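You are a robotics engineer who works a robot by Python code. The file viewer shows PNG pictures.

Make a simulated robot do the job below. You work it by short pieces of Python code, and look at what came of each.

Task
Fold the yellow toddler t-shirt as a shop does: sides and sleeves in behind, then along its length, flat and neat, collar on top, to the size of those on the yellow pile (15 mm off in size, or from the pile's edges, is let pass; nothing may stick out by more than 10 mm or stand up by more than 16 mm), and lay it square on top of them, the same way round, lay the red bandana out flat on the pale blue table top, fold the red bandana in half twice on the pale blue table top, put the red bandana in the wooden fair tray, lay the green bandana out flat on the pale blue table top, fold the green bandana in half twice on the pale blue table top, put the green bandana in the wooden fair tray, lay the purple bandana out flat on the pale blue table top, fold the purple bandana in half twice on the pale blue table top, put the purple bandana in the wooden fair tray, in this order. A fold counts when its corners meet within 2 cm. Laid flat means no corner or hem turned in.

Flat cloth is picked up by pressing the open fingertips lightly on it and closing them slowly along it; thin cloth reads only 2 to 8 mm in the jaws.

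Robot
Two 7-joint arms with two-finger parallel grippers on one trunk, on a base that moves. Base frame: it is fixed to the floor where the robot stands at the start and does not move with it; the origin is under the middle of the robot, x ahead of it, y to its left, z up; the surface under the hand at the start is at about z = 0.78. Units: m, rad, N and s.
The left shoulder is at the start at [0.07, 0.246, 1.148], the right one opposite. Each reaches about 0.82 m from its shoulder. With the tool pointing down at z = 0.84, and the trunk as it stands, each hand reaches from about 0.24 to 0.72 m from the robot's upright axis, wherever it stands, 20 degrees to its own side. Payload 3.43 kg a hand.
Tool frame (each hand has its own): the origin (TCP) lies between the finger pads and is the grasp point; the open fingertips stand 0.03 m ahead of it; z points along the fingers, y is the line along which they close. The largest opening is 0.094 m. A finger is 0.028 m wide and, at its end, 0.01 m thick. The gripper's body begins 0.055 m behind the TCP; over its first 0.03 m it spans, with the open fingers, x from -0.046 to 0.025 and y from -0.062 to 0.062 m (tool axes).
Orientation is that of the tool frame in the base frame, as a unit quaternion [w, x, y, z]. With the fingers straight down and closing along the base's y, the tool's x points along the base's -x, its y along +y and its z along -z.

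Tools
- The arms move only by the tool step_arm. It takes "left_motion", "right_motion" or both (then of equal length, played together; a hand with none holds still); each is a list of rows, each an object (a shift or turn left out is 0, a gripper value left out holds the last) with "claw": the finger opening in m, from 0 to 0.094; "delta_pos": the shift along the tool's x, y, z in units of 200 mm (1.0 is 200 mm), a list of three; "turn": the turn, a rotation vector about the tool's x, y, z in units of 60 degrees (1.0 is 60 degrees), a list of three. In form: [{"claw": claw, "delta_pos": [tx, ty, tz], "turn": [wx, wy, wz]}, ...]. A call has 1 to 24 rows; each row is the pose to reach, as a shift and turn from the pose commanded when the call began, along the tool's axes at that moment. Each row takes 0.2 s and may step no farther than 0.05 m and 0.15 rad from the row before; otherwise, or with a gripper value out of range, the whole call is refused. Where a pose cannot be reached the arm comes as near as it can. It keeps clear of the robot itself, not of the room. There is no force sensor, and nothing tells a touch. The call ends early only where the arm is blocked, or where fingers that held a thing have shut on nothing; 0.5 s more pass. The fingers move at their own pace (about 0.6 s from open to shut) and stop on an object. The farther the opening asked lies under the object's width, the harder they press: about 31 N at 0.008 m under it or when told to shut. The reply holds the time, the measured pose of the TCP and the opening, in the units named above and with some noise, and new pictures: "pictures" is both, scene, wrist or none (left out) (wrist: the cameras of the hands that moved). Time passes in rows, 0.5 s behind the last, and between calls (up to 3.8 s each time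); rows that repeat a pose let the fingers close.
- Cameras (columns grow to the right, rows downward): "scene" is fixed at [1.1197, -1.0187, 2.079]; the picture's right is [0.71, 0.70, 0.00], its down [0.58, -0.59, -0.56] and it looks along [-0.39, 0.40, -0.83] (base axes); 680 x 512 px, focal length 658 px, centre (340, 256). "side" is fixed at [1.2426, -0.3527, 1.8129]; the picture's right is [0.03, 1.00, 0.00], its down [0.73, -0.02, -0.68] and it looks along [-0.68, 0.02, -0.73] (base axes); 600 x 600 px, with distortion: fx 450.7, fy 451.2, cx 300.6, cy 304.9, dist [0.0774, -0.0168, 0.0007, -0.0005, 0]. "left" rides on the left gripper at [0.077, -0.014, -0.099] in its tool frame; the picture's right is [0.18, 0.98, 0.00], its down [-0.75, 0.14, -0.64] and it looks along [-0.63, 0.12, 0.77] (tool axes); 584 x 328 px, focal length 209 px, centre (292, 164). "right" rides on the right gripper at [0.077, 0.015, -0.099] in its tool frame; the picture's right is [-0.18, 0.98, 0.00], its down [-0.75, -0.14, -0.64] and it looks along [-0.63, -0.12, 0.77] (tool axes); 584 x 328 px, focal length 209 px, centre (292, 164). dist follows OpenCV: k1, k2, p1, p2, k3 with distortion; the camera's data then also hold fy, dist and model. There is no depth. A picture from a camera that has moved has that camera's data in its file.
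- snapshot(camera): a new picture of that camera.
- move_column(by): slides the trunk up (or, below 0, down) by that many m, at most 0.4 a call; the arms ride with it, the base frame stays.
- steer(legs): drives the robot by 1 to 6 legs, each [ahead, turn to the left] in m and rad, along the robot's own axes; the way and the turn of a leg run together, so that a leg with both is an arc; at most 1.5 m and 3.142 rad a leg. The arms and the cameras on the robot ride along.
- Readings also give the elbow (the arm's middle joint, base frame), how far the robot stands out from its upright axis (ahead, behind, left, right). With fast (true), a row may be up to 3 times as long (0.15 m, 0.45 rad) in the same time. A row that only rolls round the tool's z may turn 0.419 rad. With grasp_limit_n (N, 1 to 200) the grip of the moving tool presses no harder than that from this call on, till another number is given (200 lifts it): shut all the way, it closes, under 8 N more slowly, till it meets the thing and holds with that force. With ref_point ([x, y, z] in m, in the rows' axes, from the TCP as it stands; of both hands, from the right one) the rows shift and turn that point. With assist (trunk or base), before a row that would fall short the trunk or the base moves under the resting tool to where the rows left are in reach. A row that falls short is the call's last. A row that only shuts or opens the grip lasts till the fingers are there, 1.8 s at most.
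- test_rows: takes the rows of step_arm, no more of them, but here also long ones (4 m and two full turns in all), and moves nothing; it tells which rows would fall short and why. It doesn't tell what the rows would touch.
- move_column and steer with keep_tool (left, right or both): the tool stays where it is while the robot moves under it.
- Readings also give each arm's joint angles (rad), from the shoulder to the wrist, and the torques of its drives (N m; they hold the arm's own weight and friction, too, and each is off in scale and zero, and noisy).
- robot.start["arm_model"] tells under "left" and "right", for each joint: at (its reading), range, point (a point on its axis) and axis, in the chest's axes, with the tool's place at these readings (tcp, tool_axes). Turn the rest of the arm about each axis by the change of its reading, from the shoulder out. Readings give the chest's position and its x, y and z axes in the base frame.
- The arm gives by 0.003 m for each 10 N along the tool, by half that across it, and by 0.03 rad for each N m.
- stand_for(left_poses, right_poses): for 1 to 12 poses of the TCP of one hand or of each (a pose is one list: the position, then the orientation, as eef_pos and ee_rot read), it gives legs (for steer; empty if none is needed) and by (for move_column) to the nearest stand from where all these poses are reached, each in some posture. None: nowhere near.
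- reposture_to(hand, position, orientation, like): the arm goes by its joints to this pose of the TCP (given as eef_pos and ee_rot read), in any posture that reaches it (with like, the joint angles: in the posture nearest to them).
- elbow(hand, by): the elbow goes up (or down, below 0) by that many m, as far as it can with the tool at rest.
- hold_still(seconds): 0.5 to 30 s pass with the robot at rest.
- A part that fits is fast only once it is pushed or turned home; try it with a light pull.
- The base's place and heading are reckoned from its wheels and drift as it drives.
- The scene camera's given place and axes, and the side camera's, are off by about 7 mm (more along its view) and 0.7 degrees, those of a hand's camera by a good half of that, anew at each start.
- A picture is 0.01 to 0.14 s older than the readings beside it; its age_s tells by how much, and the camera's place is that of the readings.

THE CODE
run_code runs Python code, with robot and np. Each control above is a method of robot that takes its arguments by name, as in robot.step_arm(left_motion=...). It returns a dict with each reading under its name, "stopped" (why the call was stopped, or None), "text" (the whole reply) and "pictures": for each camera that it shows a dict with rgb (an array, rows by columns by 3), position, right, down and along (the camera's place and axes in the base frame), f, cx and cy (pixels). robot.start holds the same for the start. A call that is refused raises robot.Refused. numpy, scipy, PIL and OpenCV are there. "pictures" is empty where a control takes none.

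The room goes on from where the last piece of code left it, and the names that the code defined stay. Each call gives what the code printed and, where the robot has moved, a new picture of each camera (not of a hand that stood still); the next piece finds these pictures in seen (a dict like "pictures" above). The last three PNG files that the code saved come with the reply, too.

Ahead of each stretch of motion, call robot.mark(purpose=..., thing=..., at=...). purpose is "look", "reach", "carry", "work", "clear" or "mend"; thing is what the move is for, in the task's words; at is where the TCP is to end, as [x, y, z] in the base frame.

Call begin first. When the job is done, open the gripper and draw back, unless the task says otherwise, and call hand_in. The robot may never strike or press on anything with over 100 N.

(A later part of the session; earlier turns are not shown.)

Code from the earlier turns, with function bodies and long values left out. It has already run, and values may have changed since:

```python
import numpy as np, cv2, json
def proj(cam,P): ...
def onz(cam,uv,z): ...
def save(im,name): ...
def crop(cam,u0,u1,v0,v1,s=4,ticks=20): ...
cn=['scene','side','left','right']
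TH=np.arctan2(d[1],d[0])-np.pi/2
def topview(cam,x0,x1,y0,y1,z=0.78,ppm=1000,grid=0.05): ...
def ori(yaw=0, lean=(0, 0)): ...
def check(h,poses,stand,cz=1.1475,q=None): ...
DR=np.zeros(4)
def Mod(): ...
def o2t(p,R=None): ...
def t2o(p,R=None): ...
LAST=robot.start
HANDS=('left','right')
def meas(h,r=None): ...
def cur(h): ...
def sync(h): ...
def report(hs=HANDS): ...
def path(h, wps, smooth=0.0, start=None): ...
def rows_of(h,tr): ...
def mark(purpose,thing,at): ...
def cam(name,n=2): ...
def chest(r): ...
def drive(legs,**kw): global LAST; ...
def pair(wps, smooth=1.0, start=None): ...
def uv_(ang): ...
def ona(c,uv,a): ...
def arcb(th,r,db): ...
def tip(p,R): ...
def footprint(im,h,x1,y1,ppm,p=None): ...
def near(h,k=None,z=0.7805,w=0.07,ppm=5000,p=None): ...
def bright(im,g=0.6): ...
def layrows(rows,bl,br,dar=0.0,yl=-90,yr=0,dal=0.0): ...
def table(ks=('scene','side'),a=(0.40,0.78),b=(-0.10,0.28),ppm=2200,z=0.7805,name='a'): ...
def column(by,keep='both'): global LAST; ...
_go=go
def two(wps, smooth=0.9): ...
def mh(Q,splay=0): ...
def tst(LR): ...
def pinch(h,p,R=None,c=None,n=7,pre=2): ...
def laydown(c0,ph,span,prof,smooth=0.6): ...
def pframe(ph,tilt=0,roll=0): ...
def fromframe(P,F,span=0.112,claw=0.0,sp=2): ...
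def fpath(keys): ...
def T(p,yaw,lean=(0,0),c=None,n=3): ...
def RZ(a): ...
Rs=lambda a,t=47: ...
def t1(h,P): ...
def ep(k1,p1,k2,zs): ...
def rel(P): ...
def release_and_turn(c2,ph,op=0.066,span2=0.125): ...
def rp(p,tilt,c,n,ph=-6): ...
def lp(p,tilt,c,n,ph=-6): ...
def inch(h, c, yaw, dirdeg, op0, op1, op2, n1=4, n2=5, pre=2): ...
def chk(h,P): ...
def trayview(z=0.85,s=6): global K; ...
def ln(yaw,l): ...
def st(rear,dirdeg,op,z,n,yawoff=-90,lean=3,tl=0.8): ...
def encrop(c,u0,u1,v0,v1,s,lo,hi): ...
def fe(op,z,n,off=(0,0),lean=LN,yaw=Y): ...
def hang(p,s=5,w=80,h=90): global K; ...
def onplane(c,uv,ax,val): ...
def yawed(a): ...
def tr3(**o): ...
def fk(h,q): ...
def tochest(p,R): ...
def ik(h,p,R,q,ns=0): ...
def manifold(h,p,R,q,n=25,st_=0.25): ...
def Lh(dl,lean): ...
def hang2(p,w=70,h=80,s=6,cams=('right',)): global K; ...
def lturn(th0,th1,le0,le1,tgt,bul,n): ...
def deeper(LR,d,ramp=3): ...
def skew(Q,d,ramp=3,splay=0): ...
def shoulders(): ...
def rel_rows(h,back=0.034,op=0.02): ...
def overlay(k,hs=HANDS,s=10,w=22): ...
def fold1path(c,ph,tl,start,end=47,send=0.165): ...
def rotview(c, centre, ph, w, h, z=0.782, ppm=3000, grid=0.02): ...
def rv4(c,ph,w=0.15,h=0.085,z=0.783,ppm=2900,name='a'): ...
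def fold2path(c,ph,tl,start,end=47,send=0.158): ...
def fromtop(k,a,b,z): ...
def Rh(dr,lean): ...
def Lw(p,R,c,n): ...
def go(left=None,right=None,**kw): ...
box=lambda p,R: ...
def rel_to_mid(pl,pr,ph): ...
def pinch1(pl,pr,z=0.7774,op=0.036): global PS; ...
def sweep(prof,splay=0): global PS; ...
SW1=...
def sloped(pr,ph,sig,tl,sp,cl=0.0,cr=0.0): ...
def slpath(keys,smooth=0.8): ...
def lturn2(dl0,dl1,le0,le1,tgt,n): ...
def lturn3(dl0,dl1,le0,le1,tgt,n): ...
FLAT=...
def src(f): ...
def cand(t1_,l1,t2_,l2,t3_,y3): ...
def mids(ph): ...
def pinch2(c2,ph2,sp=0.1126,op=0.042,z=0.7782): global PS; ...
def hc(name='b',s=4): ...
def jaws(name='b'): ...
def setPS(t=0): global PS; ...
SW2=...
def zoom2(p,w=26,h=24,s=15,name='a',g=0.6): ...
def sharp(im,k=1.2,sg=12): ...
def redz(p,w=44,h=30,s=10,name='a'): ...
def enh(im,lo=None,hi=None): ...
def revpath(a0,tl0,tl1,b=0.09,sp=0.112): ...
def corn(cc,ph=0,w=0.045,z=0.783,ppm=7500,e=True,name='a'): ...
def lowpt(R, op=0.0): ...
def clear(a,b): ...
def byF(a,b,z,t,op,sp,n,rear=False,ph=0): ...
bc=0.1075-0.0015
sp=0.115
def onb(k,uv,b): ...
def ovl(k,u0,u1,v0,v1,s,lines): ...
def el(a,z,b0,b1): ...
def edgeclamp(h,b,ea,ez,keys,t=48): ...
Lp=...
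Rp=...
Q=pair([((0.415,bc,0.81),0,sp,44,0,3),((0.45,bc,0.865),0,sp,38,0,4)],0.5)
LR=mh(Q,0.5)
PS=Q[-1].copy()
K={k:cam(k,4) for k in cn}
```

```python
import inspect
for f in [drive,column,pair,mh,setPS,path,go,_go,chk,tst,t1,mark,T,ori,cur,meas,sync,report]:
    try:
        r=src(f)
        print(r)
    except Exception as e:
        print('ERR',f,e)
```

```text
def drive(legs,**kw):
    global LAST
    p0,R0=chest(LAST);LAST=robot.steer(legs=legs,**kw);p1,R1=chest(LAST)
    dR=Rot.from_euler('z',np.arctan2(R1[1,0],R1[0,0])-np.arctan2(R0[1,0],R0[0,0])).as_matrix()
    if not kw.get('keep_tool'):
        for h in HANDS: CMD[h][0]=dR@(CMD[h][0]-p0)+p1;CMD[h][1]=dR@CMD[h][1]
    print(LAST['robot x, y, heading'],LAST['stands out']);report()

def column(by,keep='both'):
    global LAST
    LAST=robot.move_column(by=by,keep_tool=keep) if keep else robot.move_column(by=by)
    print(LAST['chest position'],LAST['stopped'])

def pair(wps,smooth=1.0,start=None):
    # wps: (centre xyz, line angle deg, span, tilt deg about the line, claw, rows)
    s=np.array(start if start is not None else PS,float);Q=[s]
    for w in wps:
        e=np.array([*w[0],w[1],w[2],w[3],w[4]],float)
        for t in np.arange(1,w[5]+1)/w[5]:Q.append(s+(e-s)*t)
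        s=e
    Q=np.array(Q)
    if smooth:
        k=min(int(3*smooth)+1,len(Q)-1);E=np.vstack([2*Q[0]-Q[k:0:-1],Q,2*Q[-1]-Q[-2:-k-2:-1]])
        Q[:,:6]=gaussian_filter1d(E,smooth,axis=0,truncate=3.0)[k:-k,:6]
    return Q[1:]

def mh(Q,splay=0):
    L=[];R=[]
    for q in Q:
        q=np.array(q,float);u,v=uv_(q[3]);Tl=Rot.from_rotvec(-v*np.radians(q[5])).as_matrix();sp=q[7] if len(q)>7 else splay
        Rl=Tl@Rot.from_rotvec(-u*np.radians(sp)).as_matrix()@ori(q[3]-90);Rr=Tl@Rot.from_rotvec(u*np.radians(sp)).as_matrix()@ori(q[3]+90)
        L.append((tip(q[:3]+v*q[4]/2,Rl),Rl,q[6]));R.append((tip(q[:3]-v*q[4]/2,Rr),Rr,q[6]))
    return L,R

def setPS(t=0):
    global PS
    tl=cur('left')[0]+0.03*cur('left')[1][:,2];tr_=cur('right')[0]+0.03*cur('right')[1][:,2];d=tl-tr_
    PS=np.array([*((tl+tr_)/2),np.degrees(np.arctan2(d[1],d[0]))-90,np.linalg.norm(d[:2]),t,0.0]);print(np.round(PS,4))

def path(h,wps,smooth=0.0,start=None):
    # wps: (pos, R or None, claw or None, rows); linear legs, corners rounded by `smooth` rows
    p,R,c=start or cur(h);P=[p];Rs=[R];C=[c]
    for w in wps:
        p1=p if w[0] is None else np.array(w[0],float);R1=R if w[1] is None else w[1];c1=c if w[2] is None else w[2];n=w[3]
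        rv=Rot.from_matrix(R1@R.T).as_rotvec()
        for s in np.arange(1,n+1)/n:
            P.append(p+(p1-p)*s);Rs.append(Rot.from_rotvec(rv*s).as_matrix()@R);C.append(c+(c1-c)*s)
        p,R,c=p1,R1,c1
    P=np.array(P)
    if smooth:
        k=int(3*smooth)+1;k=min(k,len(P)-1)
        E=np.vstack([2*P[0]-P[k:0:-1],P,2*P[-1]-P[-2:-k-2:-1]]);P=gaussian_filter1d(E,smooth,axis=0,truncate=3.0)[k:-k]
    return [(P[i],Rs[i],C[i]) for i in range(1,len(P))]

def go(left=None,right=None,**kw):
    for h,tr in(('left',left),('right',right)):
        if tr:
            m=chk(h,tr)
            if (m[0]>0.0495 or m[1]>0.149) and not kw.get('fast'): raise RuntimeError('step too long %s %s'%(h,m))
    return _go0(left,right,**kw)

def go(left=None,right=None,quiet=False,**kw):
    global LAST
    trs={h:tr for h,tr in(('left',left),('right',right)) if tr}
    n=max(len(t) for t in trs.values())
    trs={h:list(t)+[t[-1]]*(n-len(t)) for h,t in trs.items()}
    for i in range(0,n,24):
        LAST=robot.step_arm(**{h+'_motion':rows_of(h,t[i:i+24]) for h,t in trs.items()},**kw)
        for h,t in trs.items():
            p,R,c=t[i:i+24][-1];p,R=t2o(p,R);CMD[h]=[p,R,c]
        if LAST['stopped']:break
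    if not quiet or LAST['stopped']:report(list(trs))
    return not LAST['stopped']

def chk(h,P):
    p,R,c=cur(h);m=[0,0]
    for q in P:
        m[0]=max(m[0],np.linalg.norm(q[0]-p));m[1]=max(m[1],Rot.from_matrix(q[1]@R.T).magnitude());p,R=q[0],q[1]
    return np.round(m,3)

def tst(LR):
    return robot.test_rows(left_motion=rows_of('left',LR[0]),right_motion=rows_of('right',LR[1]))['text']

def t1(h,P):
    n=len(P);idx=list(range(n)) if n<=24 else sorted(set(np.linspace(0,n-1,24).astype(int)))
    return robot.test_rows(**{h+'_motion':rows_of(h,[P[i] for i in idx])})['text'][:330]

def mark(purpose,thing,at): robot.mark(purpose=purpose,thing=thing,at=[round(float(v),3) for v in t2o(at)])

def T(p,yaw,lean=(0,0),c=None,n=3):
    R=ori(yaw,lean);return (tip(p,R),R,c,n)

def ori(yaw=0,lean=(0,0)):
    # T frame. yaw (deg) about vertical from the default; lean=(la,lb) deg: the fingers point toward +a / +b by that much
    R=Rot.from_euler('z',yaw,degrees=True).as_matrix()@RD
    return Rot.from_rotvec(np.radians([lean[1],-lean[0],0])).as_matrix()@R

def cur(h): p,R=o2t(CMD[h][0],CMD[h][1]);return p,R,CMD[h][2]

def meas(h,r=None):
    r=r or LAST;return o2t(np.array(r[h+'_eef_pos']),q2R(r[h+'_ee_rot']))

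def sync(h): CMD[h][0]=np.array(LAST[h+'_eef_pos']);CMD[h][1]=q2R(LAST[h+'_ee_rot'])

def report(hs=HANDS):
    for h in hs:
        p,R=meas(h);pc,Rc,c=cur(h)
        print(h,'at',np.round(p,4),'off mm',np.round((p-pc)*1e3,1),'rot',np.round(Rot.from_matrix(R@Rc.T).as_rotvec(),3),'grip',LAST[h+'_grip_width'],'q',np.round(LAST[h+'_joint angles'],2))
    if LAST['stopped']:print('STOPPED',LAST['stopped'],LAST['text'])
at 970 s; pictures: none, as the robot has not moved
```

```python
for f in [cam,table,topview,trayview,o2t,t2o,chest,rows_of,uv_,tip,jaws,hang2,save,proj,onz,box,clear,lowpt]:
    try:
        print(src(f))
    except Exception as e:
        print('ERR',f,e)
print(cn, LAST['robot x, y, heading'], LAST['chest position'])
```

```text
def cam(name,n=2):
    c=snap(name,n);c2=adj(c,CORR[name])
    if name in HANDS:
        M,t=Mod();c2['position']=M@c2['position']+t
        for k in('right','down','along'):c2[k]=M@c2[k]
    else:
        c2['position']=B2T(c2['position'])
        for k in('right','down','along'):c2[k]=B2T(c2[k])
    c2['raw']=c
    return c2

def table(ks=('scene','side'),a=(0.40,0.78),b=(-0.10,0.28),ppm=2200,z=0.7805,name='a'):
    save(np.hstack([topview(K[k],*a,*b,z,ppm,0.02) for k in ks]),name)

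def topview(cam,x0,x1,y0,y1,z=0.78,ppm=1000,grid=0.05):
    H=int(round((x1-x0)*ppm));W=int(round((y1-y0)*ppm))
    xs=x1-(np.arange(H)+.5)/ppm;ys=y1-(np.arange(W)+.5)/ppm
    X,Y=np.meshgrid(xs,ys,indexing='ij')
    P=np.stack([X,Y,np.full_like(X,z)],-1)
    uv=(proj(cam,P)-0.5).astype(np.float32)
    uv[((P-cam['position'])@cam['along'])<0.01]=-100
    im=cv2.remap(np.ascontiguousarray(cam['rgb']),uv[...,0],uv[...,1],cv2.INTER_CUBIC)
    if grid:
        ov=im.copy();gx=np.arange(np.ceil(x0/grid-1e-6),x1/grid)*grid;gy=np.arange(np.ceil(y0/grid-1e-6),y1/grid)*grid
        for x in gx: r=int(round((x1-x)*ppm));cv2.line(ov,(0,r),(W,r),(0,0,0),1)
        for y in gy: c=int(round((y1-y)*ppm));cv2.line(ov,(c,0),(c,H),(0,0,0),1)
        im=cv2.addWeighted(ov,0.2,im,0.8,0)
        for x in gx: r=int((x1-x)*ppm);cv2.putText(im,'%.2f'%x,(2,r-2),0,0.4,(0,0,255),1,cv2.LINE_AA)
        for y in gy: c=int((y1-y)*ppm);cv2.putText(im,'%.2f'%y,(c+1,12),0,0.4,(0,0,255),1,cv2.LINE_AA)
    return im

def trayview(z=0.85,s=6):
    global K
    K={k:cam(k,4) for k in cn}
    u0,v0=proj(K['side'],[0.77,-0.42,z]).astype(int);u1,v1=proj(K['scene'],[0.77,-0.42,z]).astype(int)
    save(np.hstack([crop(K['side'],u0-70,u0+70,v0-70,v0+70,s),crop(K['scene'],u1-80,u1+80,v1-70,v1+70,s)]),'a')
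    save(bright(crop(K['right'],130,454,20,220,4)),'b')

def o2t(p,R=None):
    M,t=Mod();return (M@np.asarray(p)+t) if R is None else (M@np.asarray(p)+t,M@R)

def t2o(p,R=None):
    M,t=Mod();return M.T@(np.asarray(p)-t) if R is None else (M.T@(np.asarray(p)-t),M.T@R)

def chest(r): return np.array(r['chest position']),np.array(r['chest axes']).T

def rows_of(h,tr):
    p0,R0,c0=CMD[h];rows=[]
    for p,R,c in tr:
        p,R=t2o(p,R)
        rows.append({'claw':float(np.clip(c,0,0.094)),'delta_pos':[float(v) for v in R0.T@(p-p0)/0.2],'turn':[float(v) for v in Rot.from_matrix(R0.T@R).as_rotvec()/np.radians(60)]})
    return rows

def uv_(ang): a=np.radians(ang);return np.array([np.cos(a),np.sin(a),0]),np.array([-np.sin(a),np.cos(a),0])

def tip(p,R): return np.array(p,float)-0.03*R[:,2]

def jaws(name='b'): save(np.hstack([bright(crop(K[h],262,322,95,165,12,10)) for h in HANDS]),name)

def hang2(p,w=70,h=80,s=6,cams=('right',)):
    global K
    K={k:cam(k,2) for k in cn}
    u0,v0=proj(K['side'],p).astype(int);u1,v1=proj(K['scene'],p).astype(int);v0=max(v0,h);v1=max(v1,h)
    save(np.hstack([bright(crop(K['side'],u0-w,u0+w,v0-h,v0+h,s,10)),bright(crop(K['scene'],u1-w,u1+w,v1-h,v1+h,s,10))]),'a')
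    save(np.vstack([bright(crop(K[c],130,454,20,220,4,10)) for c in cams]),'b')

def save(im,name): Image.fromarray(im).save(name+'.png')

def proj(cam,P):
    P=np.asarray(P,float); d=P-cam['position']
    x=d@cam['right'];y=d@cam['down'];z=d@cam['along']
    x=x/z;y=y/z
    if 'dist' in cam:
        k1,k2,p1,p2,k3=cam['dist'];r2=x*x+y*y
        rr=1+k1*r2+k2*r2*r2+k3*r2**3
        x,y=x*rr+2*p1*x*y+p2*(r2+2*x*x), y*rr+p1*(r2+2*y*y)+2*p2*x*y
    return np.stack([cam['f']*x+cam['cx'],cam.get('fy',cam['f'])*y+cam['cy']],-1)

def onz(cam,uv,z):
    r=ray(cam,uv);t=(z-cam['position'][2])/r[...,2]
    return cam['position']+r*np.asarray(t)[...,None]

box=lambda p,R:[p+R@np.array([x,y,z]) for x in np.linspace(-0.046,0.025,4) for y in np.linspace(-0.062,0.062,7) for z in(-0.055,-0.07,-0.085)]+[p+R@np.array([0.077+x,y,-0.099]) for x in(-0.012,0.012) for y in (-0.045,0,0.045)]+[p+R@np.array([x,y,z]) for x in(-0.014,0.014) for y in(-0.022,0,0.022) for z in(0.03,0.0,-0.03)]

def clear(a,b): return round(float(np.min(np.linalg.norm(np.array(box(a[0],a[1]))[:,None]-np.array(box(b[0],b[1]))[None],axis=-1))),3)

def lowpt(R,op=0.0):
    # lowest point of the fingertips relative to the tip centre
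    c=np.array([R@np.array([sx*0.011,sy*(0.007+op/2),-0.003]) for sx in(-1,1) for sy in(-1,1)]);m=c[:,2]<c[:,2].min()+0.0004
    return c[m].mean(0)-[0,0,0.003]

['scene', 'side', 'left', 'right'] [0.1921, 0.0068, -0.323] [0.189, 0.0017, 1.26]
at 970 s; pictures: none, as the robot has not moved
```

```python
K={k:cam(k,3) for k in cn}
table(a=(0.36,1.0),b=(-0.64,0.52),ppm=800,name='a')
save(np.hstack([K['scene']['rgb'],cv2.resize(K['side']['rgb'],(512,512))]),'b')
save(np.vstack([bright(K['left']['rgb']),bright(K['right']['rgb'])]),'c')
report()
```

```text
left at [0.4321 0.1664 0.8882] off mm [ 0.6  2.7 -0.4] rot [ 0.005 -0.003 -0.008] grip 0.0049 q [ 1.25  0.4   0.84  2.39 -2.29 -2.05  1.32]
right at [0.4314 0.0496 0.8859] off mm [-0.1  1.4 -2.7] rot [-0.008 -0.007 -0.   ] grip 0.0029 q [ 0.85  0.44  1.14  2.3  -2.26 -2.36  1.33]
at 970 s; pictures: a.png, b.png, c.png
```

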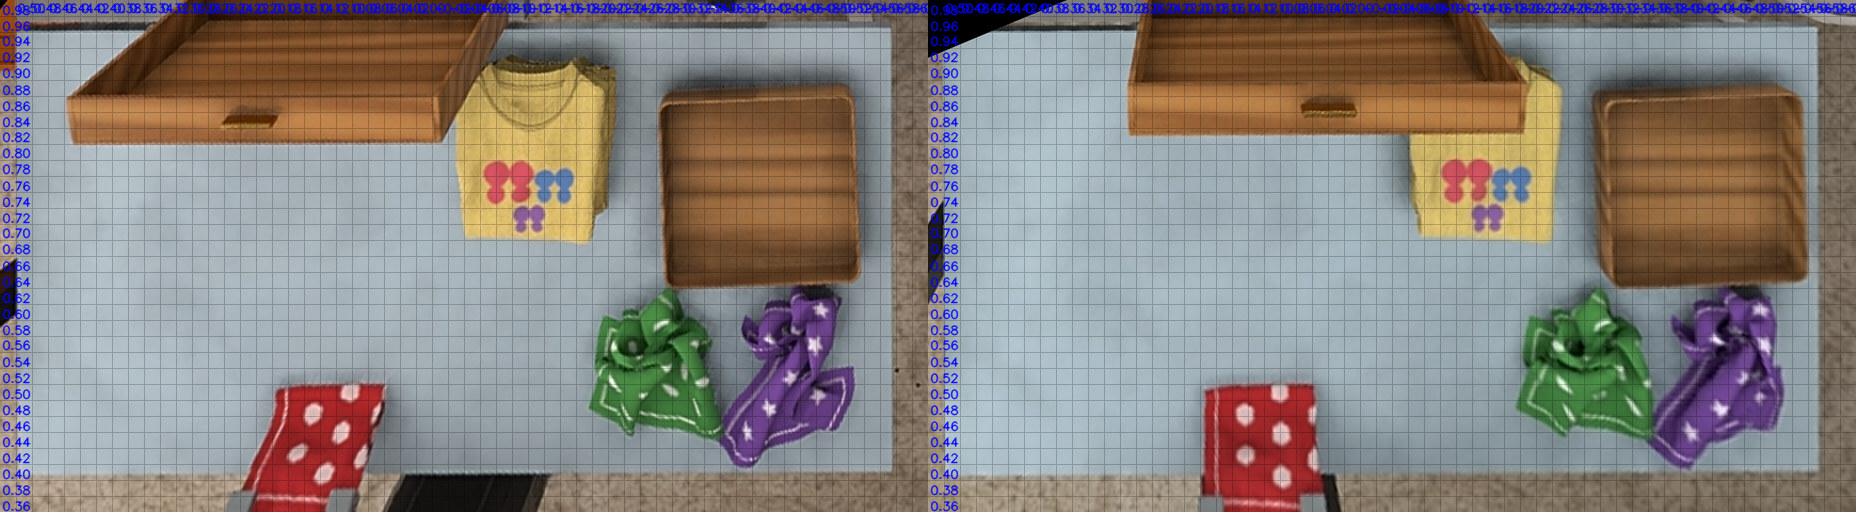

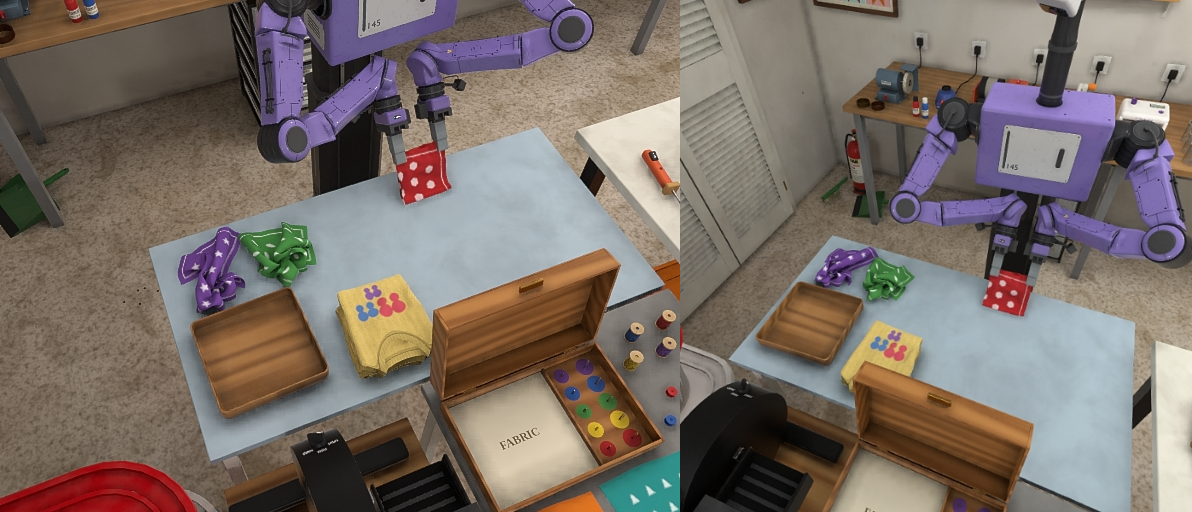

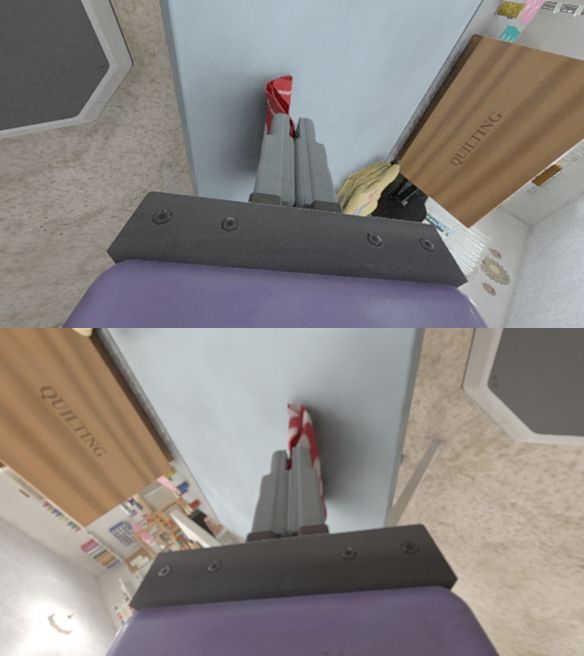

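```python
for f in [Mod,laydown,skew,rel_rows,rel_to_mid,pinch1,fold1path,sweep,release_and_turn,pinch2,fold2path,byF,edgeclamp,pinch,Lh,Rh,Lw,ln,lturn2,lturn3,st]:
    try:
        print(src(f))
    except Exception as e:
        print('ERR',f,e)
print(FLAT,SW1,SW2)
print(robot.start['arm_model']['right'])
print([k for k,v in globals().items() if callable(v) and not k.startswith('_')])
```

```text
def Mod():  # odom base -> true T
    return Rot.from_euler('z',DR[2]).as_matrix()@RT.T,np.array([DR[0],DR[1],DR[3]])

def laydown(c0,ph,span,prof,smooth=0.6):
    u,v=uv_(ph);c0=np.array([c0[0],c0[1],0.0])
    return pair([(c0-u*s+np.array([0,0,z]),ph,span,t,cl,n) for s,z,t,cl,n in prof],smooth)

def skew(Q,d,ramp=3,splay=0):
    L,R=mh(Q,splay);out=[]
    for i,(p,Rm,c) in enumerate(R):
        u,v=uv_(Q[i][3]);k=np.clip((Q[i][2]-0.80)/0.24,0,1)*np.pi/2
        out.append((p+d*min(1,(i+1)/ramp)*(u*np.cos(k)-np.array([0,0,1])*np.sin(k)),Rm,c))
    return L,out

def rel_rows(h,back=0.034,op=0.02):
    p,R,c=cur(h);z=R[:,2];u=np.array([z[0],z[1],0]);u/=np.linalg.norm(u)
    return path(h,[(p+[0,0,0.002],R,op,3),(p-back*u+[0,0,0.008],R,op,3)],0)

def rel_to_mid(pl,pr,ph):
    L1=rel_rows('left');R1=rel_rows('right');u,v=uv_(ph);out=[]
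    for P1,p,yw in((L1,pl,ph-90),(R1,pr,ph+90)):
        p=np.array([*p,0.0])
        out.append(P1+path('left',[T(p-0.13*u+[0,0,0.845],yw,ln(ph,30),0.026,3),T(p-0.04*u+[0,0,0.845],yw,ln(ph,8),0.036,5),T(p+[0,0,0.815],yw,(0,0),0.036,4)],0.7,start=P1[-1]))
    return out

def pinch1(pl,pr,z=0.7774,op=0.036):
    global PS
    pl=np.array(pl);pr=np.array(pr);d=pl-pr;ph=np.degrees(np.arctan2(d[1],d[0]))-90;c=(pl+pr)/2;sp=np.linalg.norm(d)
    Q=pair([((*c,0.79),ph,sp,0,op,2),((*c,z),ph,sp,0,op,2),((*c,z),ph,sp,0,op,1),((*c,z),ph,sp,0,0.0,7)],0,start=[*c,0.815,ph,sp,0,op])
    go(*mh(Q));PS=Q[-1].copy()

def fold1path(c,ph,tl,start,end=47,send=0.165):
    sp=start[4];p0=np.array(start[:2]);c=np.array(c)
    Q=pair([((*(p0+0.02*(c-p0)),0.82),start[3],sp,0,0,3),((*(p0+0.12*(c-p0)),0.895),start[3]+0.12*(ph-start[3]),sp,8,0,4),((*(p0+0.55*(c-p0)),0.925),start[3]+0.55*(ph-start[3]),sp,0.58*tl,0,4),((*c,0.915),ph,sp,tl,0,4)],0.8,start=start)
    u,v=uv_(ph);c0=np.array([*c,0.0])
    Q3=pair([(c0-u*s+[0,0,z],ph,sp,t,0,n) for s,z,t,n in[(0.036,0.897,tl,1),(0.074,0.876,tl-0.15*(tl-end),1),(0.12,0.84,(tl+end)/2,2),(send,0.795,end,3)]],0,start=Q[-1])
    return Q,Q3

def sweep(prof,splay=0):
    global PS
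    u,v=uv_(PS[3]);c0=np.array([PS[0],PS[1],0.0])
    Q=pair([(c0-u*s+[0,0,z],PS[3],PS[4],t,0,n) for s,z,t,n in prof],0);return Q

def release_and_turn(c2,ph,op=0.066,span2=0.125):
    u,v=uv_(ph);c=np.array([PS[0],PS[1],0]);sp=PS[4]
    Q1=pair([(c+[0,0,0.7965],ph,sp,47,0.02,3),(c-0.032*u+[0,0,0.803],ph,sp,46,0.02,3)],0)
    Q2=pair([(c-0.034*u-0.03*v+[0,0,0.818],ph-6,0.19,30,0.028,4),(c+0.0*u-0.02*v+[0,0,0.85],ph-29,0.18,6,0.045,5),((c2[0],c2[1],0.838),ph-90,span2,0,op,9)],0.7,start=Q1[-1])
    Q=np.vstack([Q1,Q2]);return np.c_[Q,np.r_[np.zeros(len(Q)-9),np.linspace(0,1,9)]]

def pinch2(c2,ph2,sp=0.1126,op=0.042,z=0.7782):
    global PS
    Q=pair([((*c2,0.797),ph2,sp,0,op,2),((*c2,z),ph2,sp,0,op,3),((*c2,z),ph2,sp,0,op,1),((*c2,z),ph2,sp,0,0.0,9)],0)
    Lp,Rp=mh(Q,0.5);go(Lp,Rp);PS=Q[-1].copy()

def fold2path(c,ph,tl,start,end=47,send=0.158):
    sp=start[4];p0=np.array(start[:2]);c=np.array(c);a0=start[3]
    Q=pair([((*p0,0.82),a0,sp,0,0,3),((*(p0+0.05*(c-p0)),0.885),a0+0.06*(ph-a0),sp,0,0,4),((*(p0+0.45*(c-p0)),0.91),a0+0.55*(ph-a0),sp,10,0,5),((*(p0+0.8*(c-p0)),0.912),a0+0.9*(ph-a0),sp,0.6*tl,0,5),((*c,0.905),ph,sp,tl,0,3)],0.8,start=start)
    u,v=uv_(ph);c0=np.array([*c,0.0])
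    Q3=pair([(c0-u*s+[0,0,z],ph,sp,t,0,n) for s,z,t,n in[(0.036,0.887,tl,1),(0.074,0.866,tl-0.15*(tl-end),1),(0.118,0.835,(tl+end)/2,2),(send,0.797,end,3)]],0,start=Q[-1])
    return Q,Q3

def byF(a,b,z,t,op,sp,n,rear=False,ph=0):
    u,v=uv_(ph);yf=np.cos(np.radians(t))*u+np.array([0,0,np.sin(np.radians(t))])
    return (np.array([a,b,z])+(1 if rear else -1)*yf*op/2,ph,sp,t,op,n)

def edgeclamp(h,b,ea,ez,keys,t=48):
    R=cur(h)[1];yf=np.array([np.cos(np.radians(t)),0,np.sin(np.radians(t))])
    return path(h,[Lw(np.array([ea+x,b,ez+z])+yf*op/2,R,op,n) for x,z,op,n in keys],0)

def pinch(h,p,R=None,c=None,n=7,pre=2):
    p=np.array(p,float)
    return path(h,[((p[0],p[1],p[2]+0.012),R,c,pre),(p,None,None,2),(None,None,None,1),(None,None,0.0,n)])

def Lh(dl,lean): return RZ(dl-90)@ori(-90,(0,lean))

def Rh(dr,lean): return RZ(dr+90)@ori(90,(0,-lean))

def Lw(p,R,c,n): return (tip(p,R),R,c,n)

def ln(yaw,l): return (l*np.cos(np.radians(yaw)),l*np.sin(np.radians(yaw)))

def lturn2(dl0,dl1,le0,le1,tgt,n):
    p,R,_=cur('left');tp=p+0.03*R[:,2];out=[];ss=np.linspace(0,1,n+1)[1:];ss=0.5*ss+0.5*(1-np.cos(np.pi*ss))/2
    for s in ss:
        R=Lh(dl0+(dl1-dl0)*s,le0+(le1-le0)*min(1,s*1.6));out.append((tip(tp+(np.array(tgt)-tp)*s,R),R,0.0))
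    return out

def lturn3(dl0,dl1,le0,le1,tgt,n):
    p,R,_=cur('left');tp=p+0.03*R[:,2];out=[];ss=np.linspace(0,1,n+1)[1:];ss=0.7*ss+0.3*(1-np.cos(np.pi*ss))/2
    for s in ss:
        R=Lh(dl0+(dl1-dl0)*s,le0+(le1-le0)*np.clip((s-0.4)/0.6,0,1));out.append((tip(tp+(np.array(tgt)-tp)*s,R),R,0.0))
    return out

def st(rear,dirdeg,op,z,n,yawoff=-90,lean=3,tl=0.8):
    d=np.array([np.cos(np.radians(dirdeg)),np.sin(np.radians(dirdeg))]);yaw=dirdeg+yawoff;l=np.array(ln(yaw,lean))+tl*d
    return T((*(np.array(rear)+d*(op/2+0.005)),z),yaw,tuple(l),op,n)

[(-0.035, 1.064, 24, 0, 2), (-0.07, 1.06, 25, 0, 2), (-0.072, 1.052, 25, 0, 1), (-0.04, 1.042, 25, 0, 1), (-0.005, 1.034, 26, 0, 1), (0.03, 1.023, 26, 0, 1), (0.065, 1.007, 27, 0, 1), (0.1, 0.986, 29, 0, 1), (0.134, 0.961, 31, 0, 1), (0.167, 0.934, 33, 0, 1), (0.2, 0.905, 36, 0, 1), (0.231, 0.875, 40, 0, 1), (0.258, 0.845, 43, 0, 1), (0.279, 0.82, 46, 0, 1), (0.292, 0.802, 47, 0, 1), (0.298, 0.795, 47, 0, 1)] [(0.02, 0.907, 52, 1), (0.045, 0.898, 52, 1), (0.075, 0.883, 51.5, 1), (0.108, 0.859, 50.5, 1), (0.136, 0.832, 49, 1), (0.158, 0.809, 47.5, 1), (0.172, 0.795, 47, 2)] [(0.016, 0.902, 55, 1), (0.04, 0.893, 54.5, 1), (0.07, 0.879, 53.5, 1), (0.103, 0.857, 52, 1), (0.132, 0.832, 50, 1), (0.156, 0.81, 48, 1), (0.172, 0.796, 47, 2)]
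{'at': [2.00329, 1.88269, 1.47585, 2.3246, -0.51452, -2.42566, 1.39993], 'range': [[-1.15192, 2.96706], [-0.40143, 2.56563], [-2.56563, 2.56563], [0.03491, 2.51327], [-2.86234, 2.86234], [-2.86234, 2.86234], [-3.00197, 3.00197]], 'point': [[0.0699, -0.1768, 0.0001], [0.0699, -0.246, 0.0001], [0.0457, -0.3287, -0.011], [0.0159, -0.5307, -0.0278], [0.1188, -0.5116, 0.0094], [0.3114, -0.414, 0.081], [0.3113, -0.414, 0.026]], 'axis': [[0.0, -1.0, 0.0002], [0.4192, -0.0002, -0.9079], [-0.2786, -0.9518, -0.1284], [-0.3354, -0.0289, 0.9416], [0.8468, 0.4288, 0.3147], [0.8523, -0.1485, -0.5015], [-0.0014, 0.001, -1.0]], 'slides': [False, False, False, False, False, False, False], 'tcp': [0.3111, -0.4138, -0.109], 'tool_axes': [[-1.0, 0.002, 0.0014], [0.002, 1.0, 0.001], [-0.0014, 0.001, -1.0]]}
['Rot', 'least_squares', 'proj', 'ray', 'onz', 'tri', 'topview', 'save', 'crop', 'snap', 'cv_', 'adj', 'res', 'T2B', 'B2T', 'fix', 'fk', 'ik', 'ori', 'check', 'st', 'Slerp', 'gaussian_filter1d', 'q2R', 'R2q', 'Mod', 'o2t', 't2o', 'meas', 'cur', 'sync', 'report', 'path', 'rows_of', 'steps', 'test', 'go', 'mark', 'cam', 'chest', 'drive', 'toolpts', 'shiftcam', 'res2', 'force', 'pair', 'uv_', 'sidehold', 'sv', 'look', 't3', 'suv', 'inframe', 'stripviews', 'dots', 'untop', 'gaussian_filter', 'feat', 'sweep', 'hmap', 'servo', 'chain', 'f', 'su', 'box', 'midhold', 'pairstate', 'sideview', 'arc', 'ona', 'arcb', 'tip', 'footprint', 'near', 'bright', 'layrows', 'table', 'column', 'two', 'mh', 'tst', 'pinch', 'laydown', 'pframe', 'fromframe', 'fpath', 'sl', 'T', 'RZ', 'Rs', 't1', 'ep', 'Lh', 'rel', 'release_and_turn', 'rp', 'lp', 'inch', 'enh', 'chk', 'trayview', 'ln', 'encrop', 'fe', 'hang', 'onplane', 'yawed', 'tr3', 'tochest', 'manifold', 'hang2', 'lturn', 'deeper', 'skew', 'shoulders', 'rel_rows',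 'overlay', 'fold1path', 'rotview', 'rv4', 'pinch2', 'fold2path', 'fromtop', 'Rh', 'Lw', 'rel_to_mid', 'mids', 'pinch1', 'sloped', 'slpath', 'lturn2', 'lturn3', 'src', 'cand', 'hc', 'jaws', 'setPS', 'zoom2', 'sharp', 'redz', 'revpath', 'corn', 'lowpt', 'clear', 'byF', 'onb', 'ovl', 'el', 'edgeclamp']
at 970 s; pictures: none, as the robot has not moved
```

```python
for f in [fk,ik,check,tochest,manifold,shoulders]:
    print(src(f))
def standnow():
    p,R=chest(LAST);p,R=o2t(p,R);return np.array([p[0],p[1],np.degrees(np.arctan2(R[1,0],R[0,0])),p[2]])
print(standnow(), LAST['stands out'])
def emu(tr,S,dz=0):
    # poses as they'd be seen from stand S, re-expressed about the present stand
    N=standnow();M=RZ(N[2]-S[2]);return [(M@(p-np.array([S[0],S[1],dz]))+np.array([N[0],N[1],0]),M@R,c) for p,R,c in tr]
def temu(LR,S,dz=0,n=20):
    L,R=LR;idx=sorted(set(np.linspace(0,len(L)-1,min(n,len(L))).astype(int)))
    L=emu([L[i] for i in idx],S,dz);R=emu([R[i] for i in idx],S,dz)
    return tst((L,R))[:400]
trayQ=pair([((0.80,-0.43,0.885),0,0.115,35,0,3),((0.755,-0.43,0.815),0,0.115,45,0,4)],0,start=[0.80,-0.43,0.96,0,0.115,25,0])
for S in[(0.17,-0.17,-22),(0.17,-0.17,-28),(0.175,-0.12,-26),(0.19,-0.15,-25)]:
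    print(S,temu(mh(trayQ,0.5),S))
```

```text
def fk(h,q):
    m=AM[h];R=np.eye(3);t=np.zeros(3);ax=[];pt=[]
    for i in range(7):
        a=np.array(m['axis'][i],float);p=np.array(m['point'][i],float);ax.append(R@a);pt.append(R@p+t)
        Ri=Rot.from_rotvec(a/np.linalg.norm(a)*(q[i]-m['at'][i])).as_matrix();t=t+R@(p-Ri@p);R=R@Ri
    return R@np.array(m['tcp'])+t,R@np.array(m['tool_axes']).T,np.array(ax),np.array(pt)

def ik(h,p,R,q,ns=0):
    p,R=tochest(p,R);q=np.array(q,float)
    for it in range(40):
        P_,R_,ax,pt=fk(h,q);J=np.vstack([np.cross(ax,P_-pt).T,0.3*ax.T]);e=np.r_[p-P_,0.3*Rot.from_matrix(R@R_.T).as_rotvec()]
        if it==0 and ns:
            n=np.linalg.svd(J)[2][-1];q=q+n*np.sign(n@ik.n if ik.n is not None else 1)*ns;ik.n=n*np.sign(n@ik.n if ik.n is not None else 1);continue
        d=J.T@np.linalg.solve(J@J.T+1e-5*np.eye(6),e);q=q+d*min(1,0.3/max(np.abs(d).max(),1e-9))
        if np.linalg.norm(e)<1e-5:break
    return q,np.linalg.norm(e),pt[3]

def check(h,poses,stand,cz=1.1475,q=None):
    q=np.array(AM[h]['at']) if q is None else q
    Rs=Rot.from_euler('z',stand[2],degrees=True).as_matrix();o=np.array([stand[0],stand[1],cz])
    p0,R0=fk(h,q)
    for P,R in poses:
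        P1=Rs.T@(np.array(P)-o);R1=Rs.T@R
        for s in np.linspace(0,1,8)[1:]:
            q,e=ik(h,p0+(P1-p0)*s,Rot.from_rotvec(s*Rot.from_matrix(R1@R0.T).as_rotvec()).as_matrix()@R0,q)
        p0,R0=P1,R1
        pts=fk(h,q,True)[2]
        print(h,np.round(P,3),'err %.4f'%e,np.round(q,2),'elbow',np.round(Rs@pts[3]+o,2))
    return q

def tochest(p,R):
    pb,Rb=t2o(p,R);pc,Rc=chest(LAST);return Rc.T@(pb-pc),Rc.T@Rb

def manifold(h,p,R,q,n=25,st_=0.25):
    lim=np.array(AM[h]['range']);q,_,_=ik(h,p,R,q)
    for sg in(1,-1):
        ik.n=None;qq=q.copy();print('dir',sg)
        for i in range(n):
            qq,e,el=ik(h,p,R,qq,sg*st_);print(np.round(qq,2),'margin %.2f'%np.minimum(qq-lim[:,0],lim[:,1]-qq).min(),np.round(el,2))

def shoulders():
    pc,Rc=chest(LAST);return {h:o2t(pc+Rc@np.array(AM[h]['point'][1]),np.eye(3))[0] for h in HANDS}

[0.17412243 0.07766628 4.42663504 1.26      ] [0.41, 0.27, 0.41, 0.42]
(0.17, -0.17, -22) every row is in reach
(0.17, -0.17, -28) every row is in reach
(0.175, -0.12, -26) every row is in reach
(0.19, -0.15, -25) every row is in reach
at 970 s; pictures: scene, side
```

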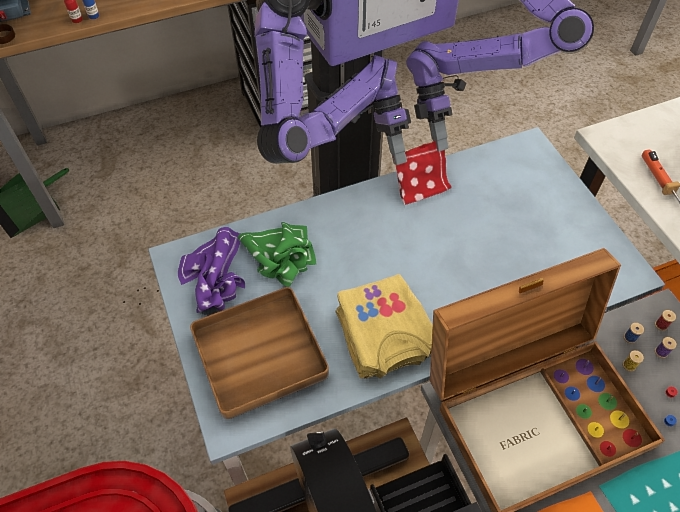

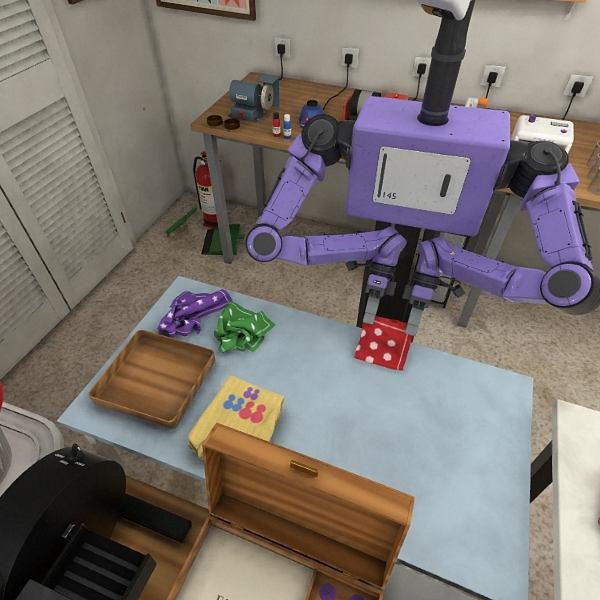

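```python
PSsave=PS.copy()
def seqs(cb=0.09,ph=2,bl=-0.03):
    global PS
    out={}
    PS=np.array([0.775,cb+0.015,1.065,ph,0.236,22,0]);Q=laydown((0.775,cb+0.015),ph,0.24,FLAT,0);out['flat']=mh(Q)
    s=np.array([0.6,cb,0.7774,ph,0.25,0,0]);Qa,Q3=fold1path((0.76,cb+0.10),18,52,s);out['fold1']=mh(np.vstack([[s],Qa,Q3]))
    PS=Q3[-1].copy();u,v=uv_(18);c2=PS[:2]+0.061*u[:2]
    Q=release_and_turn(c2,18,op=0.05,span2=0.118);Q2=pair([((*c2,0.7782),-72,0.1126,0,0.05,2),((*c2,0.9),-72,0.1126,0,0,2),((0.55,bl,0.932),0,0.1126,22,0,8),((0.42,bl,0.925),0,0.1126,-12,0,3),((0.388,bl,0.888),0,0.1126,-21,0,2),((0.566,bl,0.7955),0,0.1126,-45,0,4)],0,start=Q[-1][:7])
    a=mh(Q);b=mh(Q2,0.5);out['turn']=(a[0]+b[0][:4],a[1]+b[1][:4]);out['fold2']=(b[0][3:],b[1][3:])
    Q=pair([((0.385,bl,0.775),0,0.115,48,0.054,3),((0.40,bl,0.782),0,0.115,48,0,2),((0.45,bl,0.865),0,0.115,38,0,3)],0,start=[0.41,bl,0.80,0,0.115,0,0.04]);out['edge']=mh(Q,0.5)
    PS=PSsave.copy();return out
O=seqs()
for S in[(0.17,-0.13,20),(0.17,-0.13,12)]:
    for k,v in O.items(): print(S,k,temu(v,S))
```

```text
(0.17, -0.13, 20) flat left hand would fall short: row 16, 17, 18 (row 16: joint 3, 5 at its end (1 is at the shoulder); short by 0.013 m and 0.035 rad; another posture of the arm reaches the last pose; with assist the robot looks for a place from which the rows are in reach)
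(0.17, -0.13, 20) fold1 left hand would fall short: row 18 (row 18: joint 5 at its end (1 is at the shoulder); short by 0.009 m and 0.0 rad; another posture of the arm reaches the last pose; with assist the robot looks for a place from which the rows are in reach)
(0.17, -0.13, 20) turn left hand would fall short: row 17, 18, 19, 20 (row 17: joint 2, 5 at its end (1 is at the shoulder); short by 0.005 m and 0.052 rad; another posture of the arm reaches the last pose; with assist the robot looks for a place from which the rows are in reach)
right hand would fall short: row 20 (row 20: the arm would meet the other arm; short by 0.1 m and 0.0 rad; another posture of the arm reaches 
(0.17, -0.13, 20) fold2 left hand would fall short: row 1, 2, 3, 10, 18 (row 1: the arm would meet the robot's body; short by 0.068 m and 0.314 rad; the last pose is in reach with the trunk moved by -0.1 m; with assist the robot looks for a place from which the rows are in reach)
right hand would fall short: row 1, 2, 3 (row 1: the arm would meet the other arm; short by 0.101 m and 0.559 rad; another posture of the arm r
(0.17, -0.13, 20) edge every row is in reach
(0.17, -0.13, 12) flat left hand would fall short: row 15, 16, 17, 18 (row 15: joint 5 at its end (1 is at the shoulder); short by 0.029 m and 0.035 rad; another posture of the arm reaches the last pose; with assist the robot looks for a place from which the rows are in reach)
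(0.17, -0.13, 12) fold1 left hand would fall short: row 17, 18, 19, 20 (row 17: joint 5 at its end (1 is at the shoulder); short by 0.025 m and 0.017 rad; another posture of the arm reaches the last pose; with assist the robot looks for a place from which the rows are in reach)
(0.17, -0.13, 12) turn left hand would fall short: row 18, 19 (row 18: the arm would meet the other arm; short by 0.013 m and 0.052 rad; another posture of the arm reaches the last pose; with assist the robot looks for a place from which the rows are in reach)
right hand would fall short: row 17, 18, 19, 20 (row 17: the arm would meet the robot's body; short by 0.004 m and 0.035 rad; the last pose is in reach with the t
(0.17, -0.13, 12) fold2 every row is in reach
(0.17, -0.13, 12) edge every row is in reach
at 970 s; pictures: scene, side
```

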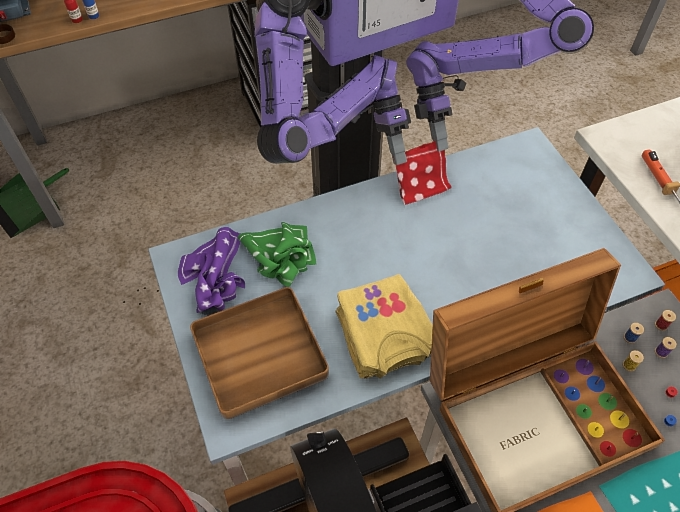

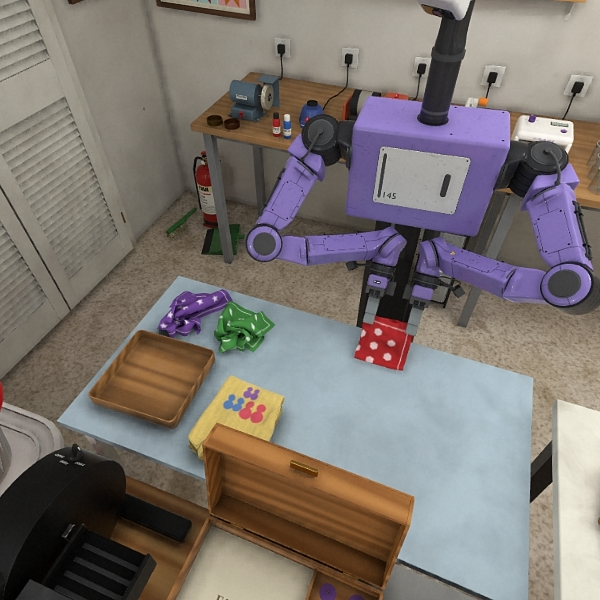

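```python
def after(legs,S=None):
    S=standnow()[:3].copy() if S is None else np.array(S,float)
    for d,t in legs:
        t=np.degrees(t)
        ch=d*(np.sinc(np.radians(t)/2/np.pi));m=np.radians(S[2]+t/2);S[0]+=ch*np.cos(m);S[1]+=ch*np.sin(m);S[2]+=t
    return S
def trayQ(b): return pair([((0.80,b,0.885),0,0.115,35,0,3),((0.755,b,0.815),0,0.115,45,0,4),((0.725,b,0.84),0,0.115,45,0.03,2)],0,start=[0.80,b,0.96,0,0.115,25,0])
for legs in [[(0.14,-0.86)],[(0,-0.785),(0.14,0)],[(0,-0.9),(0.16,0)],[(0,-1.1),(0.18,0.4)],[(0,-1.2),(0.2,0.6)]]:
    S=after(legs)
    pre=pair([((S[0]+0.36*np.cos(np.radians(S[2])),S[1]+0.36*np.sin(np.radians(S[2])),0.98),S[2],0.115,15,0,1),((0.80,-0.42,0.96),0,0.115,25,0,6)],0)
    print(legs,np.round(S,3),temu(mh(np.vstack([pre,trayQ(-0.42)]),0.5),S))
```

```text
[(0.14, -0.86)] [ 3.0100e-01  3.1000e-02 -4.4848e+01] right hand would fall short: row 1, 2, 3, 4 (row 1: the arm would meet the robot's body; short by 0.147 m and 0.401 rad; another posture of the arm reaches the last pose; with assist the robot looks for a place from which the rows are in reach)
[(0, -0.785), (0.14, 0)] [ 2.8000e-01 -1.3000e-02 -4.0551e+01] right hand would fall short: row 1, 2, 3, 4 (row 1: the arm would meet the robot's body; short by 0.147 m and 0.401 rad; another posture of the arm reaches the last pose; with assist the robot looks for a place from which the rows are in reach)
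[(0, -0.9), (0.16, 0)] [ 2.830e-01 -4.000e-02 -4.714e+01] right hand would fall short: row 1, 2, 3, 4 (row 1: the arm would meet the robot's body; short by 0.147 m and 0.401 rad; another posture of the arm reaches the last pose; with assist the robot looks for a place from which the rows are in reach)
[(0, -1.1), (0.18, 0.4)] [  0.296  -0.053 -35.68 ] right hand would fall short: row 1, 2, 3, 4 (row 1: the arm would meet the robot's body; short by 0.147 m and 0.401 rad; another posture of the arm reaches the last pose; with assist the robot looks for a place from which the rows are in reach)
[(0, -1.2), (0.2, 0.6)] [  0.308  -0.067 -29.951] right hand would fall short: row 1, 2, 3, 4 (row 1: the arm would meet the robot's body; short by 0.147 m and 0.401 rad; another posture of the arm reaches the last pose; with assist the robot looks for a place from which the rows are in reach)
at 970 s; pictures: scene, side
```

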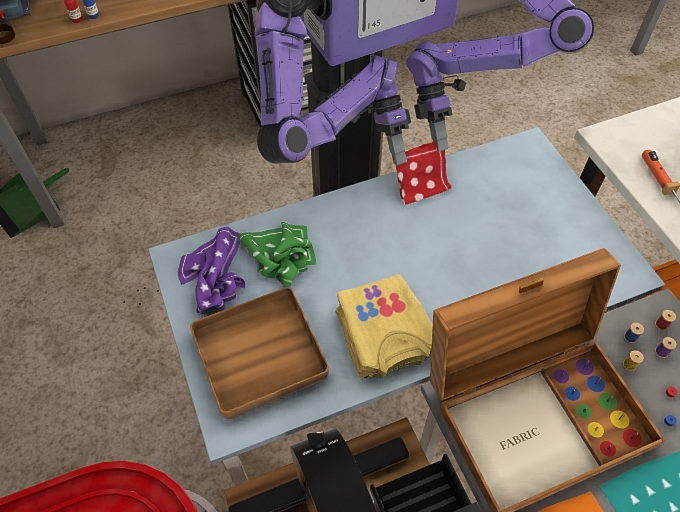

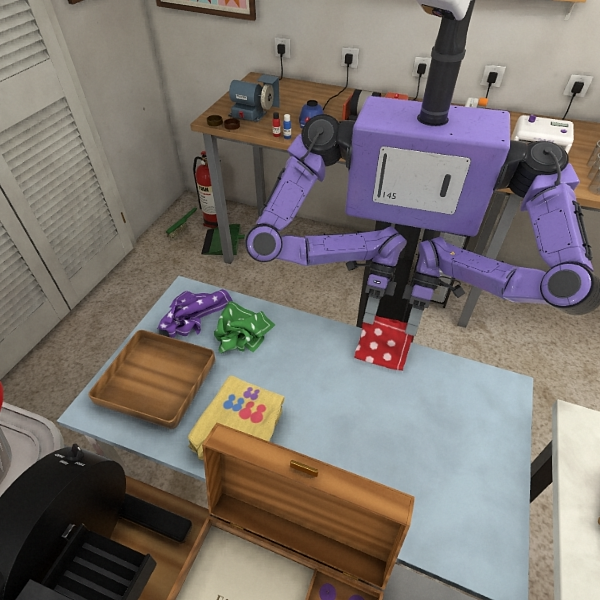

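```python
N=standnow()
Qc=pair([((0.50,0.106,0.905),0,0.115,28,0,3),((0.63,0.10,0.955),8,0.115,18,0,6)],0.8)
print(tst(mh(Qc,0.5)))
def carried(q,S0,S1):
    q=np.array(q,float).copy();M=RZ(S1[2]-S0[2]);p=M@np.array([q[0]-S0[0],q[1]-S0[1],0]);q[0]=p[0]+S1[0];q[1]=p[1]+S1[1];q[3]+=S1[2]-S0[2];return q
for legs in [[(0.14,-0.86)],[(0,-0.785),(0.14,0)],[(0,-0.9),(0.16,0.1)]]:
    S=after(legs);q0=carried(Qc[-1],N,S);print(np.round(q0,3))
    pre=pair([((0.80,-0.42,0.96),0,0.115,25,0,6)],0,start=q0)
    a=mh(Qc[[2,-1]],0.5);b=mh(np.vstack([pre,trayQ(-0.42)]),0.5)
    print(legs,np.round(S,3),tst((a[0]+emu(b[0],S),a[1]+emu(b[1],S)))[:500])
```

```text
right hand would fall short: row 1, 2, 3, 4 (row 1: the arm would meet the robot's body; short by 0.012 m and 0.035 rad; another posture of the arm reaches the last pose; with assist the robot looks for a place from which the rows are in reach)
[  0.616  -0.3     0.955 -41.274   0.115  18.      0.   ]
[(0.14, -0.86)] [ 3.0100e-01  3.1000e-02 -4.4848e+01] right hand would fall short: row 1 (row 1: the arm would meet the robot's body; short by 0.056 m and 0.14 rad; another posture of the arm reaches the last pose; with assist the robot looks for a place from which the rows are in reach)
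[  0.619  -0.32    0.955 -36.977   0.115  18.      0.   ]
[(0, -0.785), (0.14, 0)] [ 2.8000e-01 -1.3000e-02 -4.0551e+01] right hand would fall short: row 1 (row 1: the arm would meet the robot's body; short by 0.056 m and 0.14 rad; another posture of the arm reaches the last pose; with assist the robot looks for a place from which the rows are in reach)
[  0.622  -0.345   0.955 -37.837   0.115  18.      0.   ]
[(0, -0.9), (0.16, 0.1)] [ 2.890e-01 -3.400e-02 -4.141e+01] right hand would fall short: row 1 (row 1: the arm would meet the robot's body; short by 0.056 m and 0.14 rad; another posture of the arm reaches the last pose; with assist the robot looks for a place from which the rows are in reach)
at 970 s; pictures: scene, side
```

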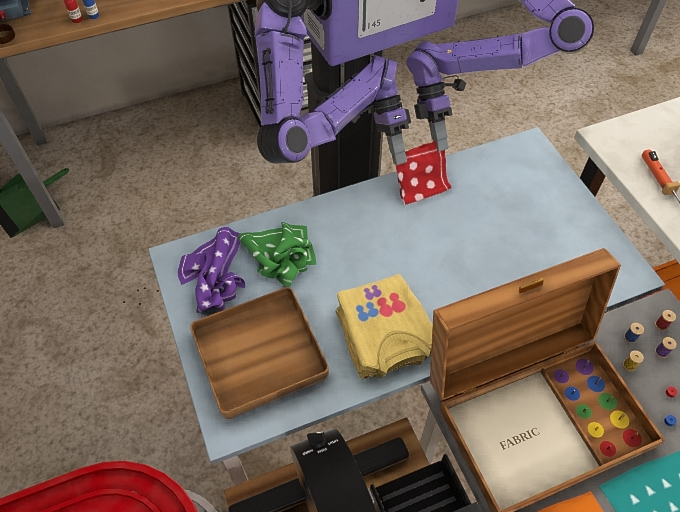

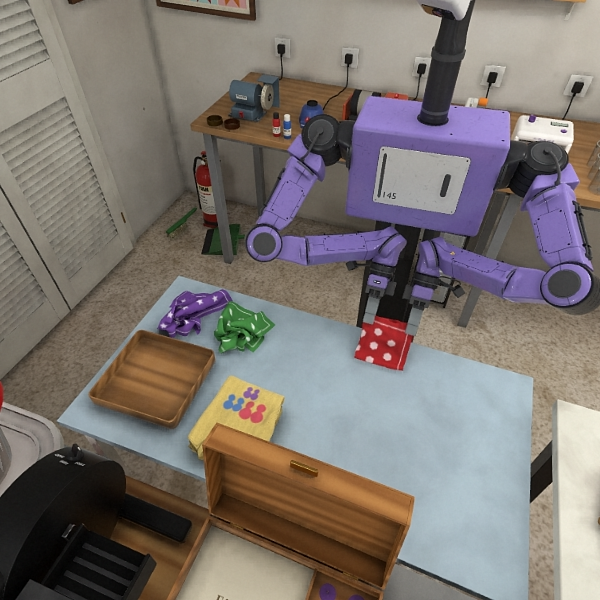

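```python
Qc=pair([((0.49,0.106,0.885),0,0.115,41,0,2),((0.56,0.104,0.92),3,0.115,36,0,3),((0.64,0.10,0.965),10,0.115,24,0,5)],0.8)
print(tst(mh(Qc,0.5)))
for legs in [[(0.14,-0.86)],[(0,-0.785),(0.14,0)],[(0,-0.9),(0.16,0.1)]]:
    S=after(legs);q0=carried(Qc[-1],N,S);print(np.round(q0,3))
    pre=pair([((0.80,-0.42,0.96),0,0.115,25,0,6)],0,start=q0)
    a=mh(Qc[[1,4,-1]],0.5);b=mh(np.vstack([pre,trayQ(-0.42)]),0.5)
    print(legs,np.round(S,3),tst((a[0]+emu(b[0],S),a[1]+emu(b[1],S)))[:500])
```

```text
every row is in reach
[  0.622  -0.308   0.965 -39.274   0.115  24.      0.   ]
[(0.14, -0.86)] [ 3.0100e-01  3.1000e-02 -4.4848e+01] every row is in reach
[  0.626  -0.327   0.965 -34.977   0.115  24.      0.   ]
[(0, -0.785), (0.14, 0)] [ 2.8000e-01 -1.3000e-02 -4.0551e+01] every row is in reach
[  0.629  -0.353   0.965 -35.837   0.115  24.      0.   ]
[(0, -0.9), (0.16, 0.1)] [ 2.890e-01 -3.400e-02 -4.141e+01] every row is in reach
at 970 s; pictures: scene, side
```

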